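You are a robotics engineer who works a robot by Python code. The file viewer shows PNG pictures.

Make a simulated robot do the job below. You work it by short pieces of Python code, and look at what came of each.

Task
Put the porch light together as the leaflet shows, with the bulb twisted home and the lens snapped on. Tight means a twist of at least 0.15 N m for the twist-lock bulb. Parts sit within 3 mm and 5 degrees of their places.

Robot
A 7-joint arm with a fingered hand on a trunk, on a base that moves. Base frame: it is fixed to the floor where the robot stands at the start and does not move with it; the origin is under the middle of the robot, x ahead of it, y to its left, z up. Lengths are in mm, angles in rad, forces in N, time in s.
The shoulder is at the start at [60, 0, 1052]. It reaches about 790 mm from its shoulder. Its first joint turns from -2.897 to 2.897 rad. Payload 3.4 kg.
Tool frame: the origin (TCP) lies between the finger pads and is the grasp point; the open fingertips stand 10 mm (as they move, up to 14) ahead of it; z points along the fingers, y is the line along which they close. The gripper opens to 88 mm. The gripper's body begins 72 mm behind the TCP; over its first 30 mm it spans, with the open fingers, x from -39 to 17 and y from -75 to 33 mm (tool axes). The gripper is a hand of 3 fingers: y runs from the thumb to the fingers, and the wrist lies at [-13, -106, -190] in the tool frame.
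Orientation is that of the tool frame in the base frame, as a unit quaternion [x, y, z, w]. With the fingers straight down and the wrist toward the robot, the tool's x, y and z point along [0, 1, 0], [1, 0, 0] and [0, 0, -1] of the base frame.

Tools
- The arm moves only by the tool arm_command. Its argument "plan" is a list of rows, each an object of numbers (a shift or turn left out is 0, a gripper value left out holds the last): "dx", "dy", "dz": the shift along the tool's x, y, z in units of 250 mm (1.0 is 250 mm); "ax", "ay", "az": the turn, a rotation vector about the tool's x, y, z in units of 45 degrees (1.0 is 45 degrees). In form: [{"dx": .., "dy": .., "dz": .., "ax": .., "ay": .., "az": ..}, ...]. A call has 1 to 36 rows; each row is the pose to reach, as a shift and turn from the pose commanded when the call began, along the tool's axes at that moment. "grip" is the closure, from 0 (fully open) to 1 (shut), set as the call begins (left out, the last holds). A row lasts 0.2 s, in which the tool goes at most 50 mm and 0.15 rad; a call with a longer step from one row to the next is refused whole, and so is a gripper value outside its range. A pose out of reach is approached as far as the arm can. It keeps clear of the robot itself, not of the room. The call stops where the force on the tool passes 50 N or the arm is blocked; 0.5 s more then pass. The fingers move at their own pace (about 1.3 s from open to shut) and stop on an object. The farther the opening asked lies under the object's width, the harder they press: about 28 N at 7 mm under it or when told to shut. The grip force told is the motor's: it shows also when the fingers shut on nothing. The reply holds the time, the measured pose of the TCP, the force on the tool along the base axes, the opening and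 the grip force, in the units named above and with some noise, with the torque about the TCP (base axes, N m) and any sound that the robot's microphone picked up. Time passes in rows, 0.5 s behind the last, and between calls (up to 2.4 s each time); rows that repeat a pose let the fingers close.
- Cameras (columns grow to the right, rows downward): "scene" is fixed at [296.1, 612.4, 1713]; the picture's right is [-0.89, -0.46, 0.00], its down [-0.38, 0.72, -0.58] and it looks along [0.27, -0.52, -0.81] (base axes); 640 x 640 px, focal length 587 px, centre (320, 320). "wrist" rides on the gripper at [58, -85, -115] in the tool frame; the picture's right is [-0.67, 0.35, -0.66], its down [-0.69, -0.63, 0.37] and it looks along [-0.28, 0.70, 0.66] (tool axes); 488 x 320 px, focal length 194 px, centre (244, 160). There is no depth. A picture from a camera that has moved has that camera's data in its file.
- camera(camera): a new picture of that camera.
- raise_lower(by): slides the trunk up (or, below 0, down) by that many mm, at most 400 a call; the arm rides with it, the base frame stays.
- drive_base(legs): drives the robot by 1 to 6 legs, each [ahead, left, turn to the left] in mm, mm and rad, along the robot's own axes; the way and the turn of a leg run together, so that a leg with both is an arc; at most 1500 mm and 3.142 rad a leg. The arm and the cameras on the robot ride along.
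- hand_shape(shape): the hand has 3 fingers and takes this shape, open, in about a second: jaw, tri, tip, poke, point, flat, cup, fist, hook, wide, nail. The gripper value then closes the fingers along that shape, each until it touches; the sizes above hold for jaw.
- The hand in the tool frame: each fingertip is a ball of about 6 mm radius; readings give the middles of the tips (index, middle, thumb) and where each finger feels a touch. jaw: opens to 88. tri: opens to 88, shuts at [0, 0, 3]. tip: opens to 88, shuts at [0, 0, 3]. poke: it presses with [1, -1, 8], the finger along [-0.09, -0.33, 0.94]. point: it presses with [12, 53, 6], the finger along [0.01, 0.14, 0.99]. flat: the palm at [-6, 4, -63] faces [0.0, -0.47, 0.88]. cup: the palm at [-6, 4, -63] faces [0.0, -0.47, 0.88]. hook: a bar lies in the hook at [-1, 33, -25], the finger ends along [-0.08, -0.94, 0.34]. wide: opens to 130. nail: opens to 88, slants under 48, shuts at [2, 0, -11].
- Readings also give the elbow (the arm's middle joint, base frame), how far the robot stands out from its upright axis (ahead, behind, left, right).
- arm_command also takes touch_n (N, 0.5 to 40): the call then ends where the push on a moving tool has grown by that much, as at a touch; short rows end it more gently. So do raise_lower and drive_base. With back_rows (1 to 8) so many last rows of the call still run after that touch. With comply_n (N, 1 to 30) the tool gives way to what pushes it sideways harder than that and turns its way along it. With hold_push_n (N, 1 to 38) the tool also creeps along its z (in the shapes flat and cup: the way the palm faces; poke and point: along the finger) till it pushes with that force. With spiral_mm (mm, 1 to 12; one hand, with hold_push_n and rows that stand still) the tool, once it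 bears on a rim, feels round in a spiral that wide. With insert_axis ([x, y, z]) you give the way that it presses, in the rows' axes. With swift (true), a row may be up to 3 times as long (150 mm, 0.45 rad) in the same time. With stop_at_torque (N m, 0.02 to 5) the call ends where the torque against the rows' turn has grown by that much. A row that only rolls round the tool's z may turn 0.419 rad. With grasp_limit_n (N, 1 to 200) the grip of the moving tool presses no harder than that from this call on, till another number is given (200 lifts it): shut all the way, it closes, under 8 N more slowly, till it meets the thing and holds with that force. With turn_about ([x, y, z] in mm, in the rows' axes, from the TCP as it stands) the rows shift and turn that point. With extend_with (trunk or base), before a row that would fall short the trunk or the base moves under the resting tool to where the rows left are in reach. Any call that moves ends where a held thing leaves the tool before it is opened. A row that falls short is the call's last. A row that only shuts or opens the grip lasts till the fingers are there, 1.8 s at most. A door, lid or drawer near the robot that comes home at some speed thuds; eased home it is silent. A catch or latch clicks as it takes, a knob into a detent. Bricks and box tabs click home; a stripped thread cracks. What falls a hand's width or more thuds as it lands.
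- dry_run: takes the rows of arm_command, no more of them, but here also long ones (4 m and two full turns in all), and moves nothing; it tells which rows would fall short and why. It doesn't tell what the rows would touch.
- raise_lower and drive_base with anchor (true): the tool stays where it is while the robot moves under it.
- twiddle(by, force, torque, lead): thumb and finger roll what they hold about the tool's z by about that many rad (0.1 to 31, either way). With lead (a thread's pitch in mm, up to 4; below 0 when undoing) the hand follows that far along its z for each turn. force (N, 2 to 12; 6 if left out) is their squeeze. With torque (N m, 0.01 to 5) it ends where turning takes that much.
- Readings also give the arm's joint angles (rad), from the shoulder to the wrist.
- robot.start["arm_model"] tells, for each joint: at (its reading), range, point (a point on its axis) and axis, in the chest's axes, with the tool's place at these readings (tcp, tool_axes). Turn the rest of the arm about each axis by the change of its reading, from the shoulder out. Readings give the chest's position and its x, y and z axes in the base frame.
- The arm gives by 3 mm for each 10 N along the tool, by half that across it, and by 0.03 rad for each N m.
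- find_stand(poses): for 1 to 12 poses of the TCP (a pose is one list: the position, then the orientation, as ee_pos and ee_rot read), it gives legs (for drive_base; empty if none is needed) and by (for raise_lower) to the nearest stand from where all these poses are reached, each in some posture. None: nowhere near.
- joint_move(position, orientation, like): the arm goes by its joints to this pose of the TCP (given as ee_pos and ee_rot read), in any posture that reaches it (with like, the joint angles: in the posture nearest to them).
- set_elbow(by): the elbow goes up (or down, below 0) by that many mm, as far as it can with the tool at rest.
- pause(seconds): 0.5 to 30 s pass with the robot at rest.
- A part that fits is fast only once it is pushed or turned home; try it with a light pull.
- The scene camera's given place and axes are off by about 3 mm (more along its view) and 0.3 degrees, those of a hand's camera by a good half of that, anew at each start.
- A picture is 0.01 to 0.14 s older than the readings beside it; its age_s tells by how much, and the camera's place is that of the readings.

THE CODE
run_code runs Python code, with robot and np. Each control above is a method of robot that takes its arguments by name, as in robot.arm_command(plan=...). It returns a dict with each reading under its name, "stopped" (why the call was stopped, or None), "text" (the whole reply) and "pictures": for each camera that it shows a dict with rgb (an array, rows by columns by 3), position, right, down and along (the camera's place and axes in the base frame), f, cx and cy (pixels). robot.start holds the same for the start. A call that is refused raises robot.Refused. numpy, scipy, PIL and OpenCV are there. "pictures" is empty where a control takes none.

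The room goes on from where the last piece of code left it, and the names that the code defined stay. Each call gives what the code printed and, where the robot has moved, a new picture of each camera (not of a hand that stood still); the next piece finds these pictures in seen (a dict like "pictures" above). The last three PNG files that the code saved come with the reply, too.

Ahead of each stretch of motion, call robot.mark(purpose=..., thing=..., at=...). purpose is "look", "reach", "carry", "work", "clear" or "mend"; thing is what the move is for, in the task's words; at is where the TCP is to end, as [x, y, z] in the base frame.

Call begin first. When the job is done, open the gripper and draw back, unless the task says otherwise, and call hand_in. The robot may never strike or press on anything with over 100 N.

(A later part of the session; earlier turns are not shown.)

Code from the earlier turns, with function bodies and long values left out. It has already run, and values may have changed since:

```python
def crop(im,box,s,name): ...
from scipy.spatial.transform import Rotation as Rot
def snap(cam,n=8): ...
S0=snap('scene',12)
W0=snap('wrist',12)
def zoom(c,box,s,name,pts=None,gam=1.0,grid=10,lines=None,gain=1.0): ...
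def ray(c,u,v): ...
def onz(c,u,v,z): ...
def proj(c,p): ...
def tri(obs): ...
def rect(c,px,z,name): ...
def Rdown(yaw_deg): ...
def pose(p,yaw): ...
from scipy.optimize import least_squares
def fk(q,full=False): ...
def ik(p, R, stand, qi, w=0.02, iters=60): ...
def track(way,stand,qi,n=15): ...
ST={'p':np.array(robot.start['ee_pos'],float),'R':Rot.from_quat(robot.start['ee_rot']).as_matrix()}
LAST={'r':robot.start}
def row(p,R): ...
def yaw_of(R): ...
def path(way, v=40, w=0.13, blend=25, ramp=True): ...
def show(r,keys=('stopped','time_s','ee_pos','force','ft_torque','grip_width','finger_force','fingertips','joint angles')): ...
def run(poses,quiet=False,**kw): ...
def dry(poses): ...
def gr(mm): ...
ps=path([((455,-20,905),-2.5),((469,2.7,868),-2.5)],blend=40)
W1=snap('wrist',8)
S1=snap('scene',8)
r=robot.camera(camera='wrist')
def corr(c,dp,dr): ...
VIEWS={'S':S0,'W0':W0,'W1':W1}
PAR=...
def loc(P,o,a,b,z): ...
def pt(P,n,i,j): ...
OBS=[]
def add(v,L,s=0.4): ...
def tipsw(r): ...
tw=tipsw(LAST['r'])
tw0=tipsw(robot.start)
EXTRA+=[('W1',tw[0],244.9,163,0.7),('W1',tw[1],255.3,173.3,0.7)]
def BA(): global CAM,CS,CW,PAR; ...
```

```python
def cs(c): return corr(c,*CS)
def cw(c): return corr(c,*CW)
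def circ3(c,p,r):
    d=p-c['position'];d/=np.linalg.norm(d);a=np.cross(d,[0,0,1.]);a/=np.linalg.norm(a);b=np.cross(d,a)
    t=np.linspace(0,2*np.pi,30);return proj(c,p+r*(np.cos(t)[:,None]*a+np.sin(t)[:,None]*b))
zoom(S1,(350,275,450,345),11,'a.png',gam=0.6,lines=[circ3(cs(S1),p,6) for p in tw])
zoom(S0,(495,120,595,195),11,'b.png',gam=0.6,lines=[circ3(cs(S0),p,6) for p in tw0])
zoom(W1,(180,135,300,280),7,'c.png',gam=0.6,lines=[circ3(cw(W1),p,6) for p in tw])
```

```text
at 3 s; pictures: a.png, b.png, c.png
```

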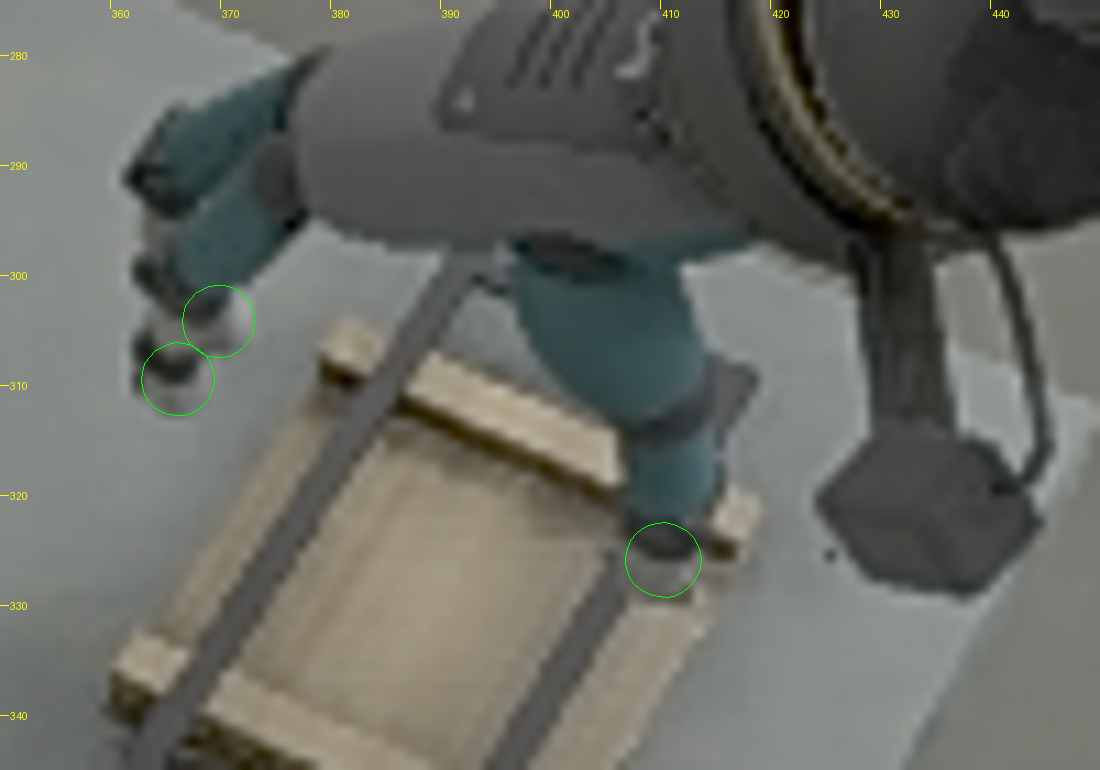

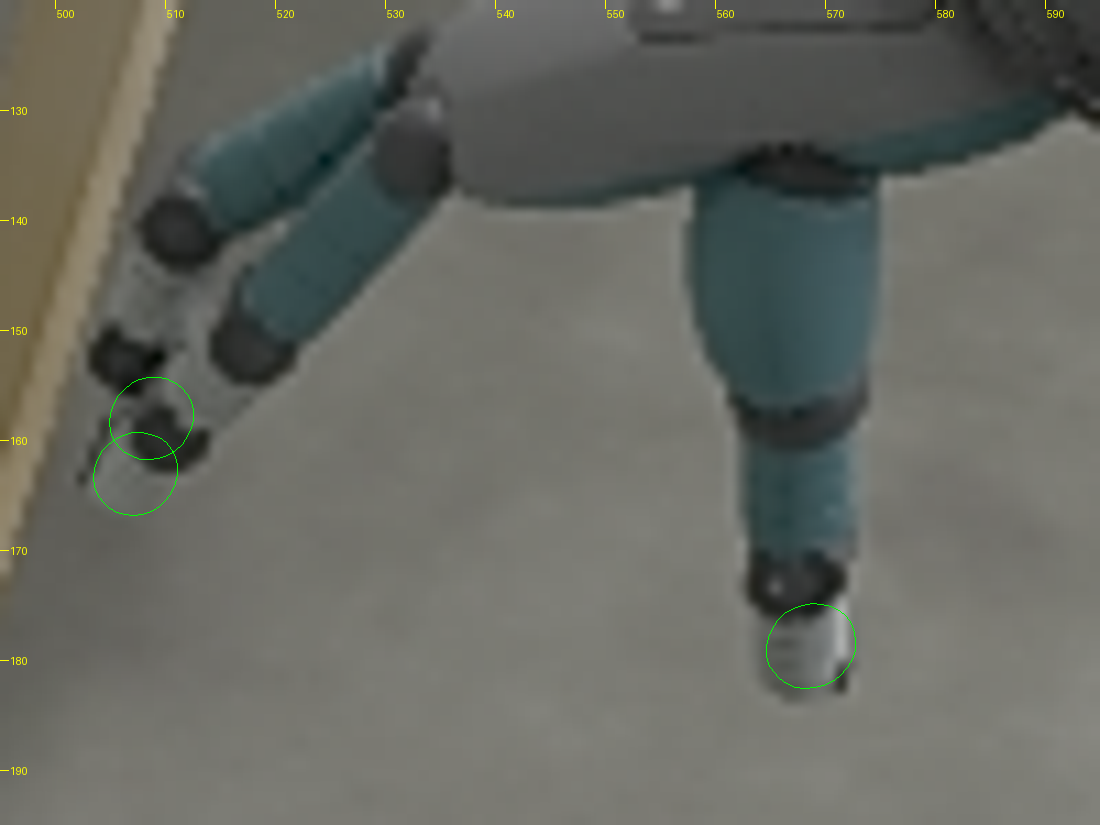

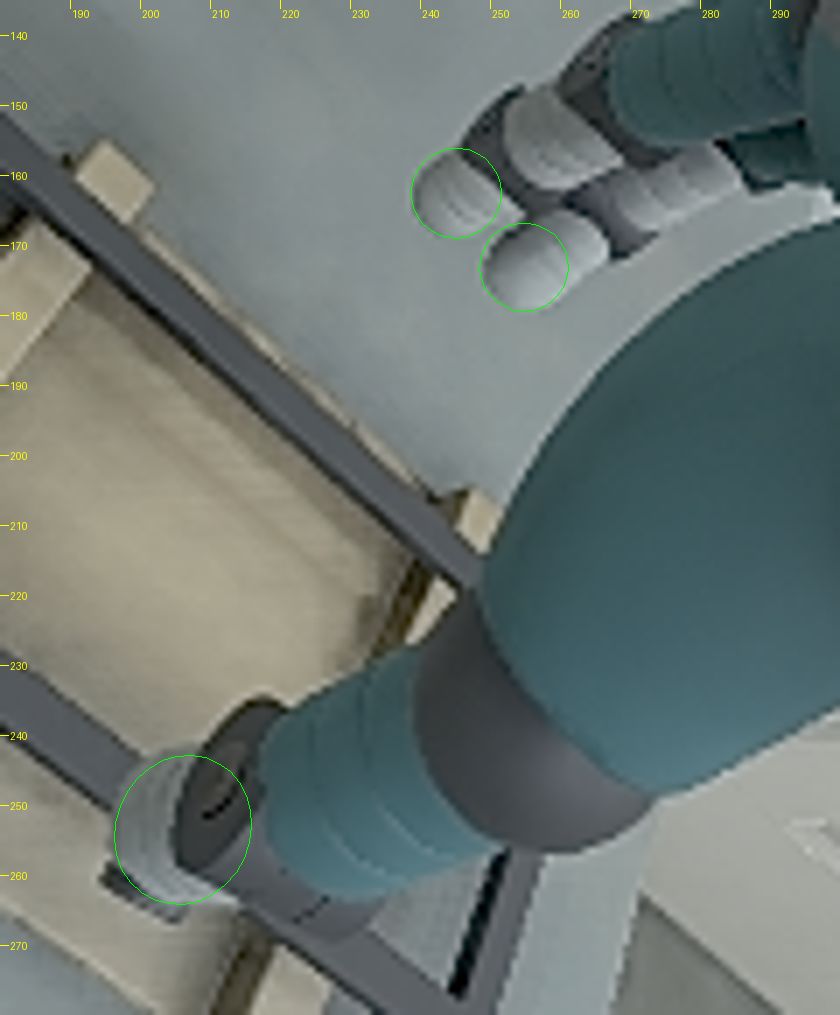

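```python
EXTRA+=[('S',tw[2],410.2,326.3,0.6),('S',tw[0],365.8,309.6,0.6),('S',tw[1],369.8,304.2,0.6),('S',tw0[2],567.6,179.5,0.6),('S',tw0[0],506.3,163.5,0.8),('W1',tw[2],205.8,253.5,1.2)]
BA()
def resync(r=None):
    r=r or LAST['r']; ST['p']=np.array(r['ee_pos'],float)
resync()
tgt=np.array([PAR['gx']+0.3,PAR['gy']+0.8,PAR['gz']-1.3+2.3]); print(tgt)
robot.mark(purpose='reach',thing='gasket',at=tgt.tolist())
r=run(path([(tgt+[0,0,14],-2.5),(tgt,-2.5)],v=12,blend=8))
W2=snap('wrist',6)
zoom(W2,(100,100,320,320),5,'a.png',gam=0.6,grid=20)
```

```text
{'bx': (513.23, 0.7), 'by': (200.02, 0.6), 'ba': (-2.59, 0.1), 'bw': (54.7, 0.2), 'bl': (94.53, 0.3), 'bz': (838.2, 1.0), 'sw': (45.96, 0.2), 'sl': (86.02, 0.3), 'sz': (838.78, 1.0), 'ml': (69.98, 0.3), 'mz': (844.69, 1.0), 'pw': (36.47, 0.3), 'pl': (74.25, 0.3), 'pz': (843.97, 1.0), 'rw': (21.56, 0.2), 'rl': (57.66, 0.3), 'rz': (856.84, 1.0), 'rt': (2.42, 0.2), 'gx': (463.89, 0.6), 'gy': (2.22, 0.6), 'ga': (-2.49, 0.2), 'gw': (28.62, 0.2), 'gl': (64.53, 0.3), 'gz': (836.59, 0.9), 'gt': (6.03, 0.2), 'gh': (2.67, 0.5), 'fx': (691.81, 1.0), 'fy': (13.77, 0.7), 'fa': (-114.57, 0.3), 'fw': (17.99, 0.2), 'fl': (54.24, 0.4), 'fz': (844.29, 1.0), 'lx': (811.08, 1.4), 'ly': (5.99, 1.0), 'la': (-8.12, 0.6), 'lw': (24.03, 0.8), 'll': (61.0, 0.5), 'lz': (875.63, 1.3), 'tz': (820.95, 1.0)}
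scene [ 0.46 -1.48 -3.67] [0.09 0.25 0.08] wrist [ 0.04 -1.81 -0.24] [ 0.08 -0.    0.03] rms 0.6036922411179151
('S', 'rim', 1, -1, 322.5, 364.7, 0.4) [ 0.1  -2.06]
('W1', 'board', -1, -1, 83, 135, 0.4) [2.35 0.11]
('W1', 'boardb', -1, -1, 82.2, 146.2, 0.4) [-2.31 -0.61]
[464.19   3.02 837.59]
time_s: 4.3
ee_pos: [462.7, 3.2, 839.5]
ee_rot: [0.723, 0.691, -0.001, 0.0]
force: [0.2, 0.2, 0.4]
ft_torque: [0.04, 0.02, -0.01]
grip_width: 70.7
finger_force: 0.0
shape: jaw
fingertips: [[4.9, 42.1, 3.2], [-9.4, 41.9, 3.6], [0.0, -42.9, 0.5]]
joint angles: [0.55, 0.396, 0.553, 2.302, 0.84, -0.232, -0.939]
elbow: [179.6, -52.4, 1282.6]
joints allow a turn about the tool's z of: [5.934, -3.84]
trunk travel left (down, up): [-525.0, 65.0]
robot x, y, heading: [1.1, 0.7, 0.003]
stands out: [525.0, 245.0, 238.0, 236.0]
chest position: [-1.0, 0.6, 1051.3]
chest axes: [[1.0, 0.0, 0.0003], [0.0, 1.0, -0.0005], [-0.0003, 0.0005, 1.0]]
yaw -2.59 z axis [-0.0014, -0.0014, -1.0]
at 4 s; pictures: scene, wrist, a.png
```

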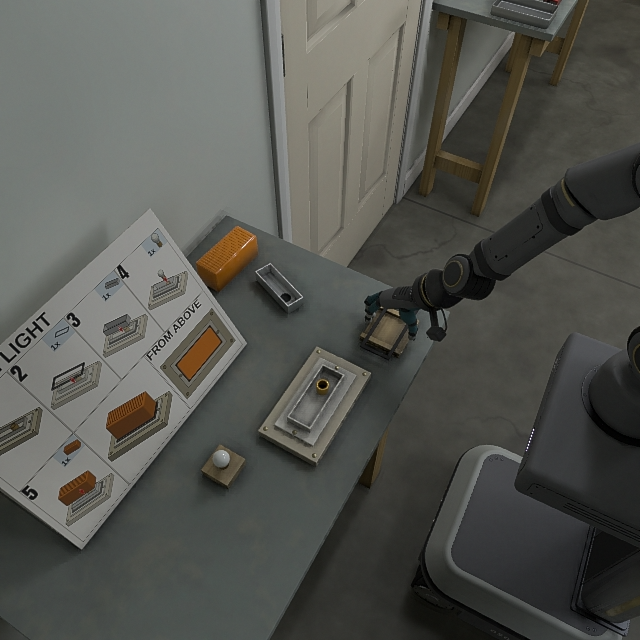

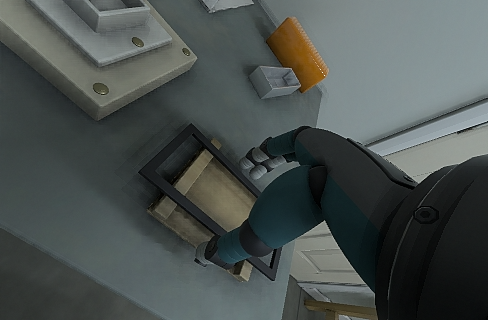

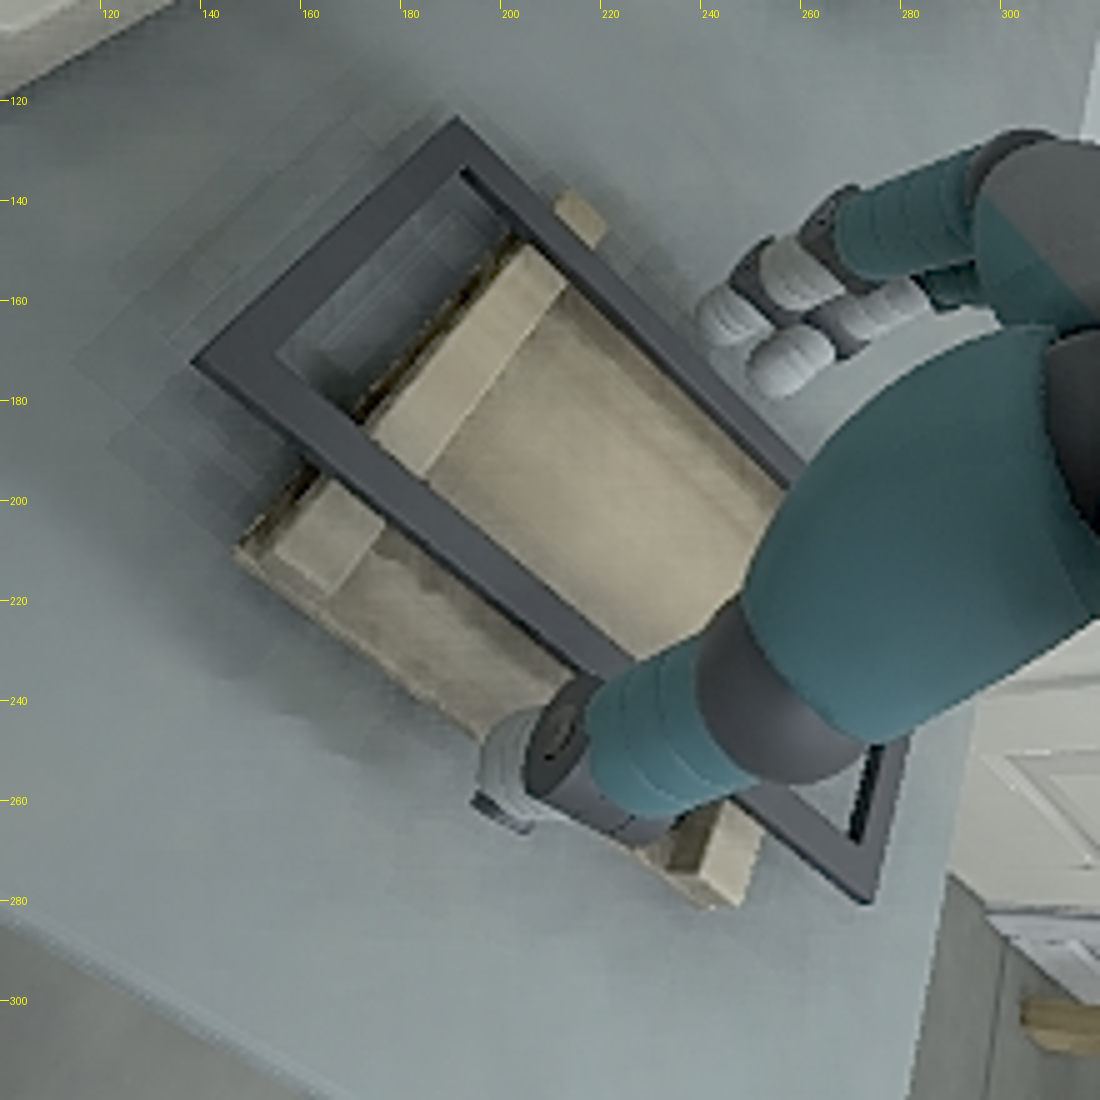

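```python
def loop(P,n): return np.array([pt(P,n,i,j) for i,j in [(-1,-1),(1,-1),(1,1),(-1,1),(-1,-1)]])
VIEWS['W2']=W2
add('W2',[('g',-1,1,138,171.6),('g',1,1,191.6,122.8),('g',-1,-1,274.8,280.6),('gi',-1,1,154.4,170.8),('gi',1,1,192.8,132.6),('gi',-1,-1,272,268.8)],0.4)
zoom(W2,(60,0,220,130),7,'a.png',gam=0.8,grid=10,lines=[proj(cw(W2),loop(PAR,n)) for n in ('board','rim','plate')])
zoom(W2,(120,110,300,290),6,'b.png',gam=0.6,grid=10,lines=[proj(cw(W2),loop(PAR,n)) for n in ('g','gi')])
print(W2['position']-W1['position'])
```

```text
[ -8.6   1.2 -28.2]
at 4 s; pictures: a.png, b.png
```

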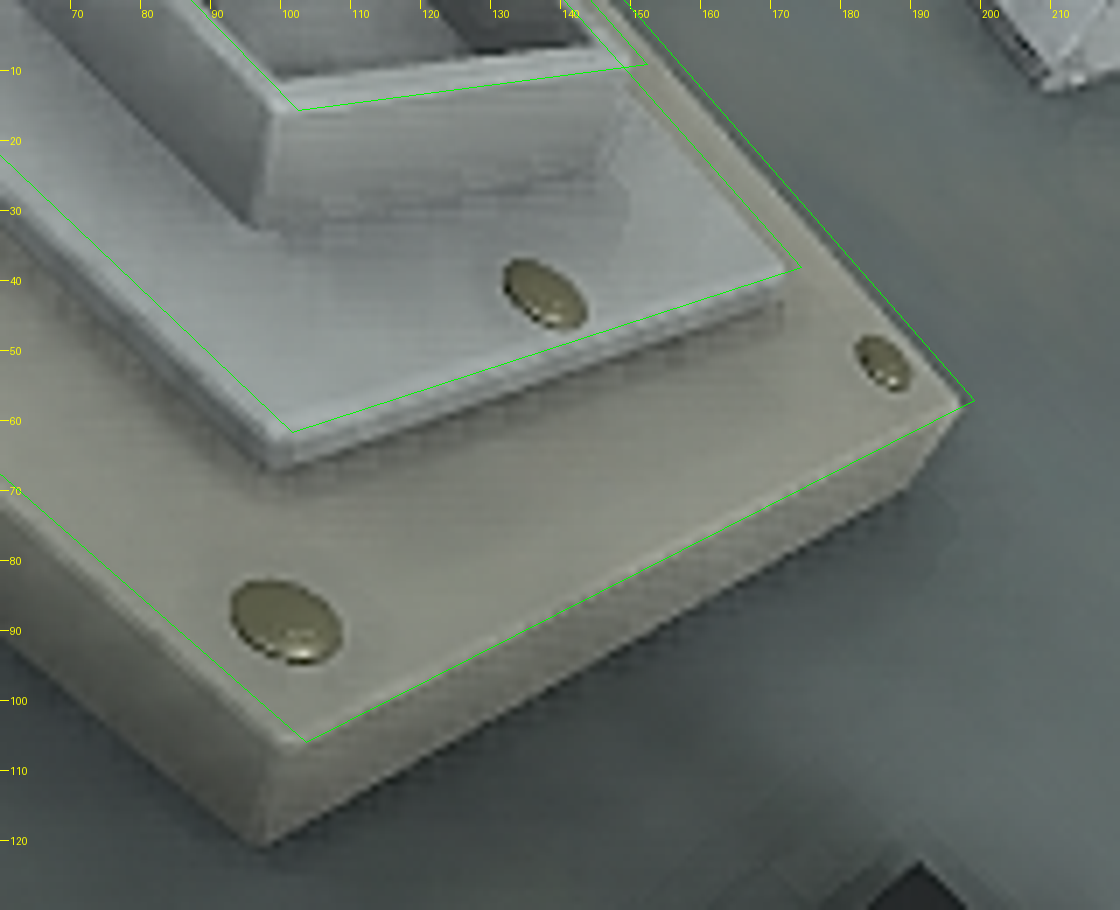

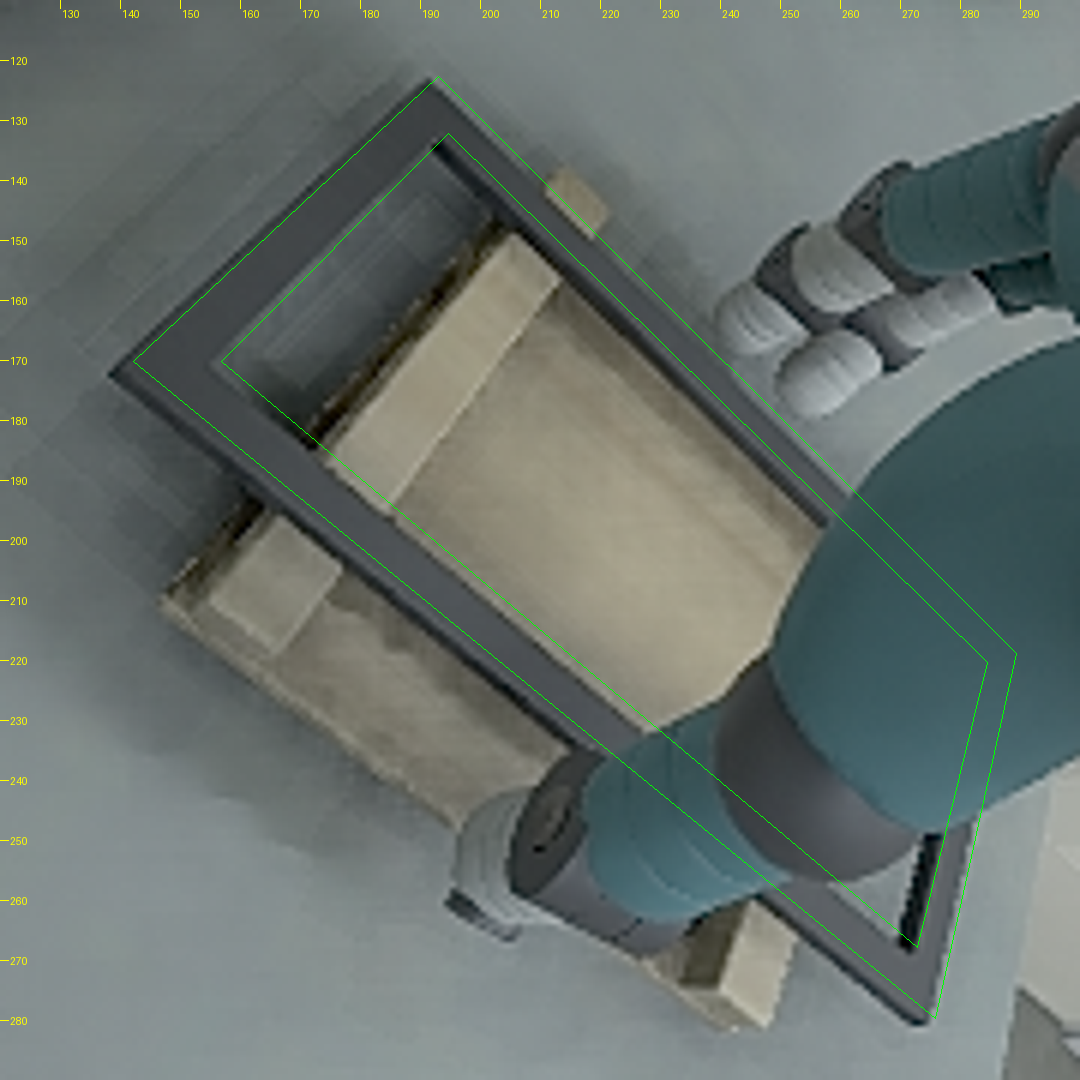

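```python
add('W2',[('board',-1,-1,100.3,106.3),('boardb',-1,-1,97.3,121.2),('board',1,-1,198,57.5),('boardb',1,-1,189.3,69.7),('screw',-1,-1,100.8,88.8),('screw',1,-1,186,51.8),('mid',0,-1,137.7,42),('rim',-1,-1,99.3,15.8),('rim',1,-1,151,9),('rimb',-1,-1,95.5,33),('rimi',-1,-1,100,11.2)])
def BA(verbose=True):
    global PAR,CAM,CS,CW
    names=list(PAR); wv=[v for v in VIEWS if v!='S']
    def unpack(x):
        P=dict(zip(names,x[:len(names)])); c=x[len(names):]
        C={'S':corr(VIEWS['S'],c[0:3],c[3:6])}
        for k,v in enumerate(wv): C[v]=corr(VIEWS[v],c[6:9]+c[12+6*k:15+6*k],c[9:12]+c[15+6*k:18+6*k])
        return P,C,c
    sg=np.r_[2.5,2.5,4,[0.004]*3,[1.5]*3,[0.0025]*3,np.tile([0.8]*3+[0.002]*3,len(wv))]
    def f(x):
        P,C,c=unpack(x); e=[(proj(C[v],pt(P,n,i,j))[0]-[u,w])/s for v,n,i,j,u,w,s in OBS]
        e+=[(proj(C[v],p)[0]-[u,w])/s for v,p,u,w,s in EXTRA]
        cam=corr(CT,c[6:9],c[9:12])
        e+=[(proj(cam,np.array(p))[0]-[u,w])/s for p,u,w,s in TOOLOBS]
        return np.r_[np.ravel(e),c/sg]
    x0=np.r_[[PAR[n] for n in names],np.zeros(len(sg))]
    s=least_squares(f,x0,x_scale=np.r_[np.ones(len(names)),sg],loss='soft_l1',f_scale=2)
    PAR,CAM,c=unpack(s.x); CS=(c[0:3],c[3:6]);CW=(c[6:9],c[9:12])
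    sd=np.sqrt(np.diag(np.linalg.pinv(s.jac.T@s.jac)))
    print(' '.join('%s=%.2f(%.1f)'%(n,PAR[n],d) for n,d in zip(names,sd)))
    print('scene',c[:3],np.degrees(c[3:6]),'wrist',c[6:9],np.degrees(c[9:12]),'rms',np.sqrt(np.mean(s.fun**2)))
    for o,e in zip(OBS+EXTRA,s.fun[:2*len(OBS+EXTRA)].reshape(-1,2)):
        if np.abs(e).max()>2.5: print(o,e)
# nominal wrist camera in the tool frame
def camtool(c,r):
    R=Rot.from_quat(r['ee_rot']).as_matrix(); d={k:c[k] for k in ('f','cx','cy')}
    d['position']=R.T@(c['position']-np.array(r['ee_pos']))
    for k in ('right','down','along'): d[k]=R.T@c[k]
    return d
np.set_printoptions(precision=3)
A=[camtool(W0,robot.start),camtool(W2,LAST['r'])]
for a in A: print(a)
print(LAST['r']['pictures']['wrist']['position'],W2['position'], seen['wrist']['position'])
```

```text
{'f': 193.9, 'cx': 244.0, 'cy': 160.0, 'position': array([  58.164,  -84.264, -115.899]), 'right': array([-0.669,  0.347, -0.658]), 'down': array([-0.686, -0.628,  0.366]), 'along': array([-0.286,  0.696,  0.658])}
{'f': 193.9, 'cx': 244.0, 'cy': 160.0, 'position': array([  58.9  ,  -84.018, -115.469]), 'right': array([-0.668,  0.35 , -0.656]), 'down': array([-0.687, -0.63 ,  0.363]), 'along': array([-0.286,  0.693,  0.661])}
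Traceback (most recent call last):
  File "code14", line 35, in <module>
    print(LAST['r']['pictures']['wrist']['position'],W2['position'], seen['wrist']['position'])
          ~~~~~~~~~~~~~~~~~~~~~^^^^^^^^^
KeyError: 'wrist'
at 4 s; pictures: none, as the robot has not moved
```

```python
CT=dict(f=193.9,cx=244.,cy=160.,position=np.array([58.2,-84.6,-115.3]))
for k in ('right','down','along'): CT[k]=(A[0][k]+A[1][k])/2
EXTRA=[e for e in EXTRA if e[0]=='S']
TOOLOBS=[([4.9,42.1,3.2],244.9,163,0.5),([-9.4,41.9,3.6],255.3,173.3,0.5),([0,-42.9,0.5],205.8,253.5,1.0)]
BA()
def toolpose(cam):
    # tool pose implied by a (corrected) wrist camera pose
    ct=cw(CT); Mc=np.stack([cam['right'],cam['down'],cam['along']],1); Mt=np.stack([ct['right'],ct['down'],ct['along']],1)
    R=Mc@Mt.T; return cam['position']-R@ct['position'],R
for v in ('W0','W1','W2'):
    p,R=toolpose(CAM[v]); print(v,p,yaw_of(R),R[:,2])
print('gasket centre in tool',R.T@(np.array([PAR['gx'],PAR['gy'],PAR['gz']-1.3])-p))
```

```text
bx=513.23(0.8) by=199.95(0.7) ba=-2.61(0.1) bw=54.60(0.2) bl=94.58(0.3) bz=838.45(1.1) sw=45.92(0.2) sl=85.95(0.3) sz=838.83(1.1) ml=69.90(0.3) mz=844.91(1.1) pw=36.46(0.3) pl=74.24(0.3) pz=844.32(1.1) rw=21.68(0.2) rl=57.70(0.2) rz=857.14(1.0) rt=2.53(0.2) gx=463.93(0.6) gy=2.17(0.7) ga=-2.38(0.1) gw=28.75(0.2) gl=64.59(0.3) gz=836.87(1.0) gt=6.12(0.1) gh=2.70(0.5) fx=691.74(1.0) fy=13.81(0.8) fa=-114.56(0.3) fw=17.99(0.2) fl=54.18(0.4) fz=844.45(1.1) lx=810.93(1.5) ly=6.07(1.1) la=-8.11(0.6) lw=24.00(0.8) ll=60.99(0.5) lz=875.75(1.4) tz=821.06(1.1)
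scene [ 0.316 -1.638 -3.428] [0.087 0.263 0.081] wrist [ 0.997 -2.19   0.159] [ 0.11  -0.05   0.014] rms 0.678630343162493
('W1', 'board', -1, -1, 83, 135, 0.4) [ 2.805 -0.018]
('W2', 'g', -1, 1, 138, 171.6, 0.4) [ 3.239 -1.196]
W0 [ 328.657 -222.307 1087.406] -0.03729110191249262 [ 0.     0.002 -1.   ]
W1 [470.834   3.195 867.421] -2.5886973552970844 [-0.004 -0.    -1.   ]
W2 [463.4     3.357 839.661] -2.5897547071771383 [-0.003 -0.001 -1.   ]
gasket centre in tool [-1.161  0.601  4.089]
at 4 s; pictures: none, as the robot has not moved
```

```python
ST['p']=p.copy()
tg=p+[0.4,0,-2.1]
robot.mark(purpose='reach',thing='gasket',at=tg.tolist())
r=run([(tg,ST['R'])]*5,grip=1.0,grasp_limit_n=8)
W3=snap('wrist',6)
zoom(W3,(120,110,300,290),6,'a.png',gam=0.6,grid=10)
```

```text
time_s: 5.8
ee_pos: [463.9, 3.2, 836.8]
ee_rot: [0.723, 0.691, -0.001, 0.0]
force: [-0.5, 0.1, -0.4]
mean force: [-0.17, 0.07, 0.32]
ft_torque: [0.02, 0.05, 0.01]
grip_width: 54.3
finger_force: 7.8
shape: jaw
fingertips: [[4.5, 34.1, 3.1], [-10.2, 34.6, 2.4], [0.7, -32.5, 3.0]]
touch: [[5.1, 30.2, 3.1], [-9.7, 29.8, 2.7], [-0.5, -27.4, 2.0]]
joint angles: [0.557, 0.408, 0.559, 2.299, 0.826, -0.239, -0.934]
elbow: [182.7, -53.2, 1279.7]
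joints allow a turn about the tool's z of: [5.934, -3.665]
trunk travel left (down, up): [-525.0, 65.0]
robot x, y, heading: [1.1, 0.7, 0.003]
stands out: [523.0, 245.0, 238.0, 236.0]
chest position: [-1.0, 0.6, 1051.3]
chest axes: [[1.0, 0.0, 0.0003], [0.0, 1.0, -0.0005], [-0.0003, 0.0005, 1.0]]
yaw -2.59 z axis [-0.0014, -0.0014, -1.0]
at 6 s; pictures: scene, wrist, a.png
```

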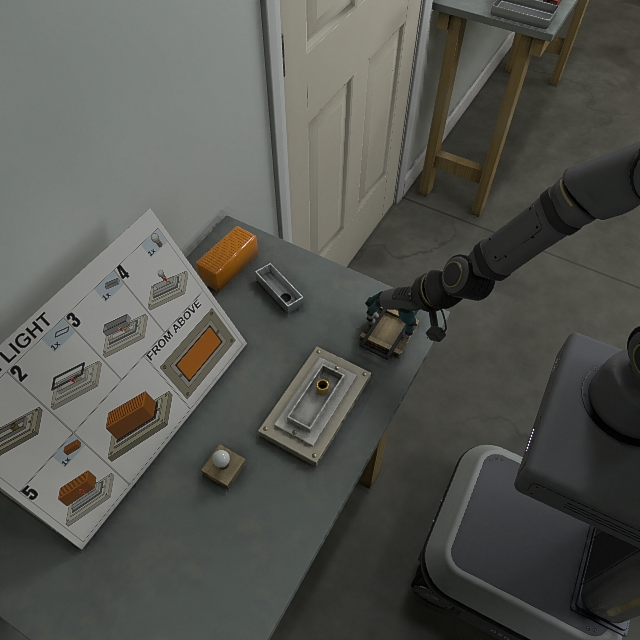

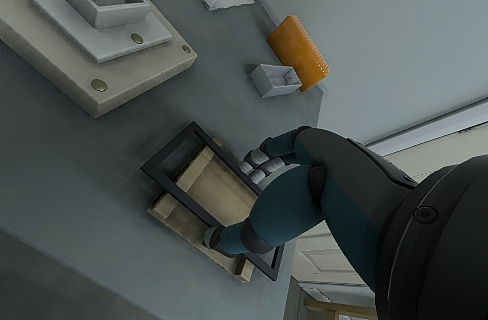

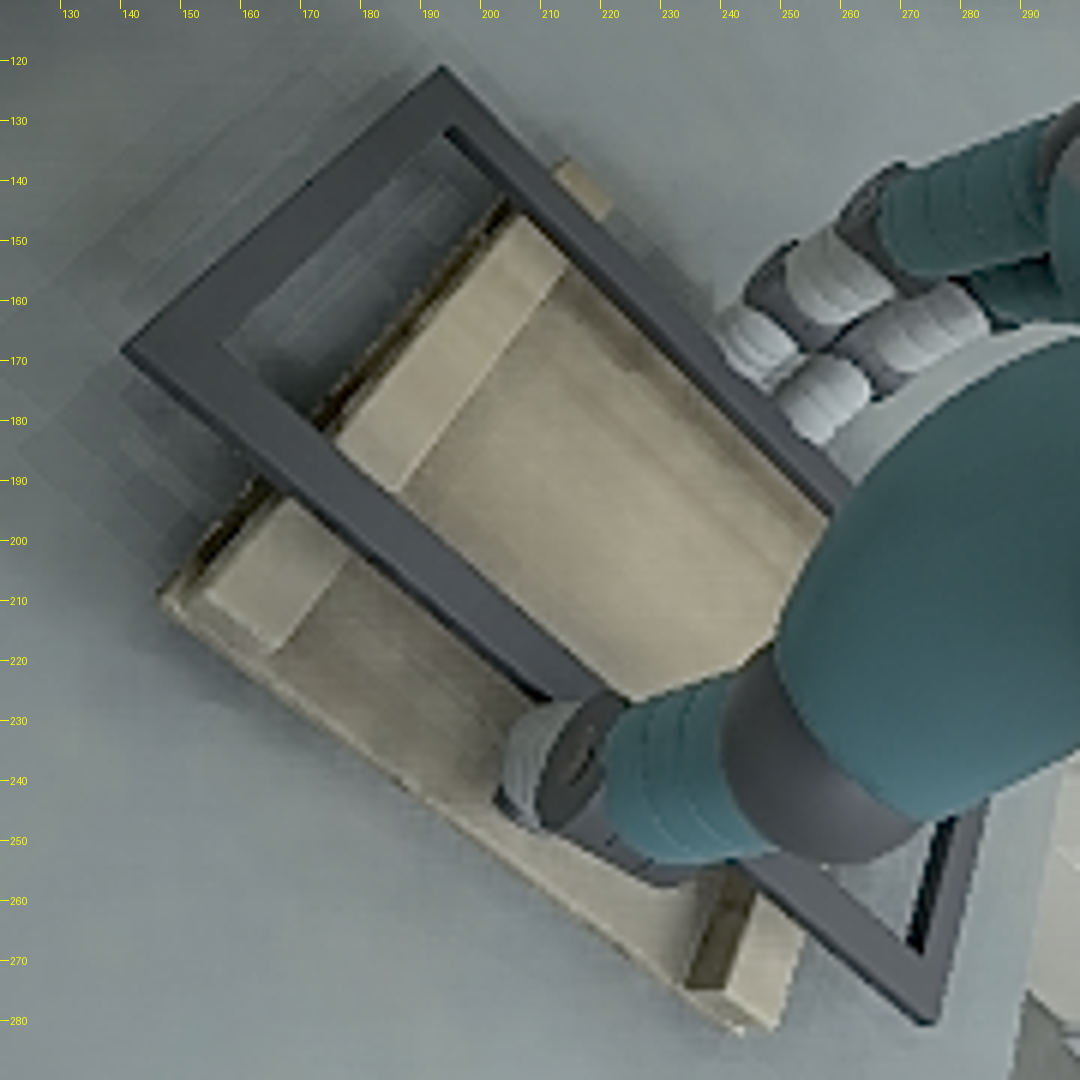

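```python
tg=np.array([PAR['bx']-1.2,PAR['by']+0.8,868.])
robot.mark(purpose='carry',thing='gasket',at=tg.tolist())
p0=ST['p'].copy()
ps=path([((p0[0],p0[1],870),-2.6),((p0[0]+10,p0[1]+40,895),-2.6),((tg[0],tg[1],895),-2.6),(tg,-2.6)],v=30,blend=20)
r=run(ps)
W4=snap('wrist',8);S4=snap('scene',8);R4=r
zoom(W4,(110,100,310,310),5.5,'a.png',gam=0.7,grid=10)
zoom(S4,(260,335,380,455),9,'b.png',gam=0.7,grid=10)
```

```text
time_s: 9.3
ee_pos: [512.6, 199.6, 865.5]
ee_rot: [0.723, 0.691, -0.001, 0.001]
force: [0.3, 0.3, 0.4]
ft_torque: [0.01, -0.02, 0.02]
grip_width: 54.2
finger_force: 8.3
shape: jaw
fingertips: [[4.5, 34.1, 3.1], [-10.2, 34.6, 2.4], [0.7, -32.5, 3.0]]
touch: [[5.3, 30.1, 2.8], [-9.5, 30.2, 3.2], [-0.4, -27.9, 3.6]]
joint angles: [-0.171, 0.553, 0.389, 1.874, 1.808, -0.506, -1.508]
elbow: [217.6, 44.4, 1256.6]
joints allow a turn about the tool's z of: [1.92, -0.873]
trunk travel left (down, up): [-525.0, 65.0]
robot x, y, heading: [1.1, 0.7, 0.003]
stands out: [572.0, 245.0, 282.0, 237.0]
chest position: [-0.8, 1.0, 1051.3]
chest axes: [[1.0, 0.0, 0.0001], [0.0, 1.0, -0.0009], [-0.0001, 0.0009, 1.0]]
yaw -2.59 z axis [-0.0001, -0.0028, -1.0]
at 9 s; pictures: scene, wrist, a.png, b.png
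```

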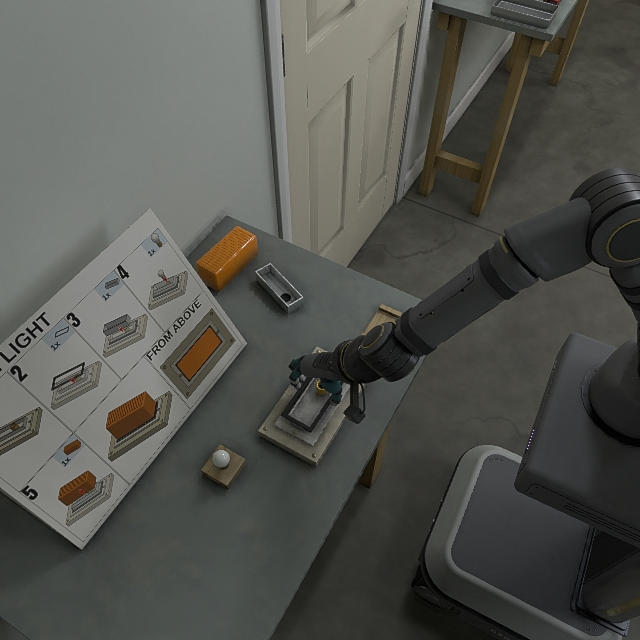

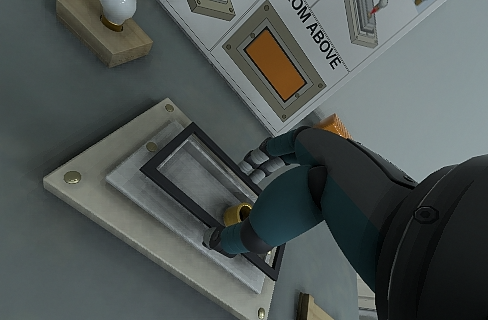

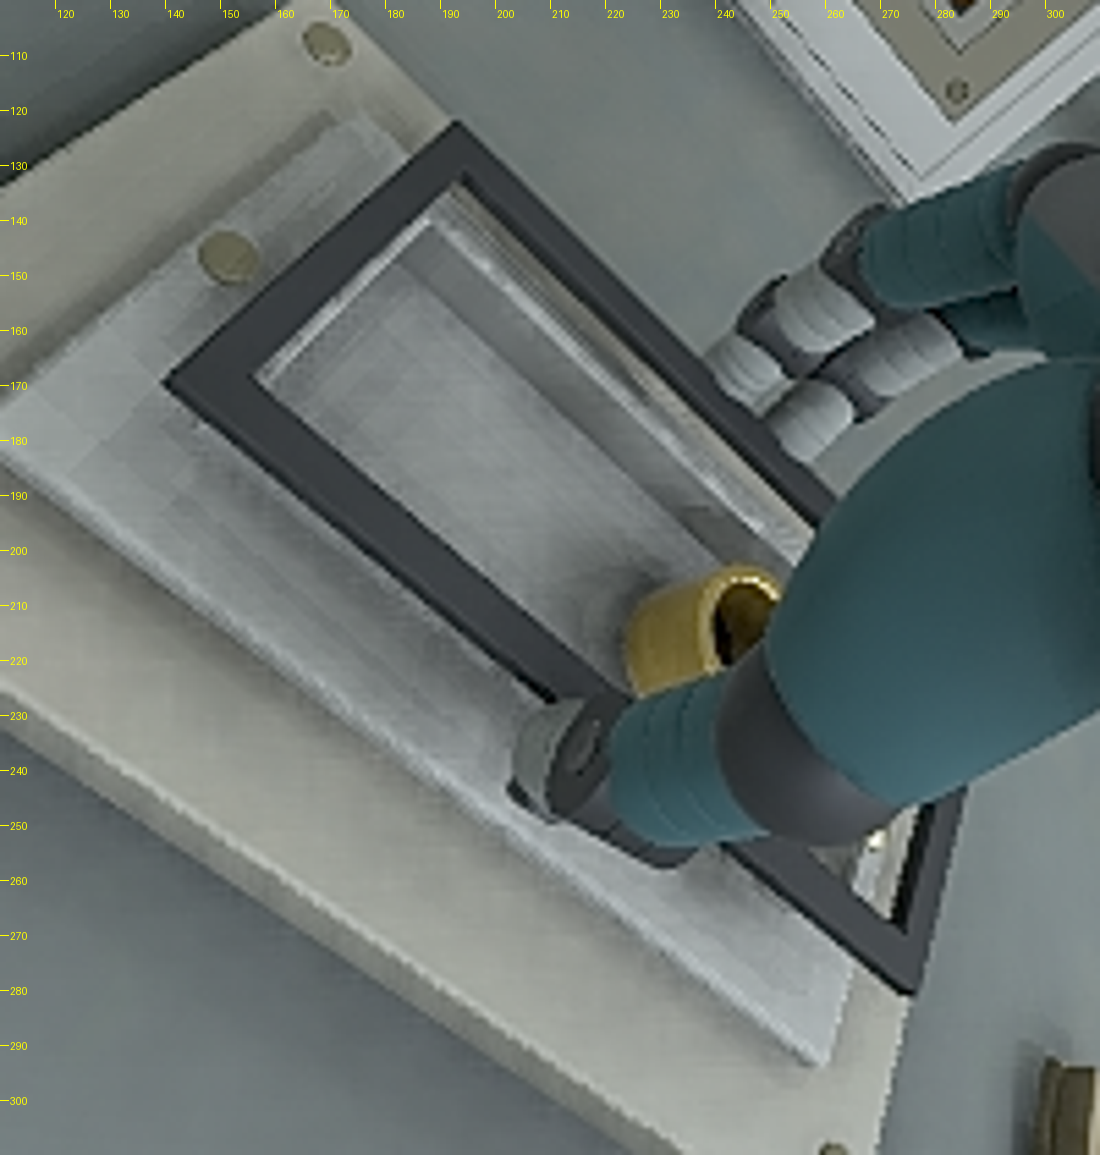

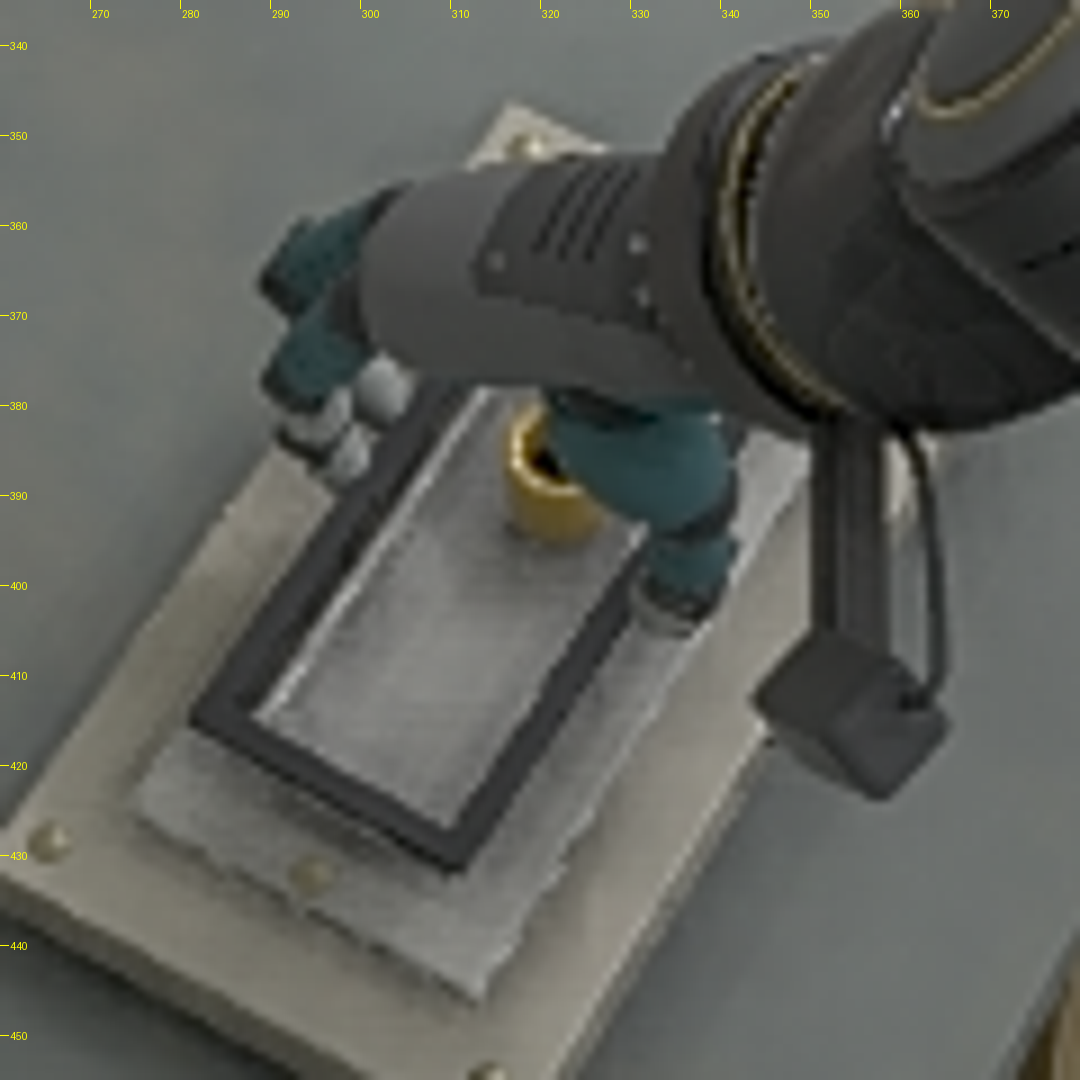

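```python
zoom(W4,(30,85,200,230),7,'a.png',gam=0.7,grid=10)
zoom(W4,(215,190,305,320),9,'b.png',gam=0.7,grid=10)
zoom(W4,(40,0,170,80),9,'c.png',gam=0.7,grid=10)
```

```text
at 9 s; pictures: a.png, b.png, c.png
```

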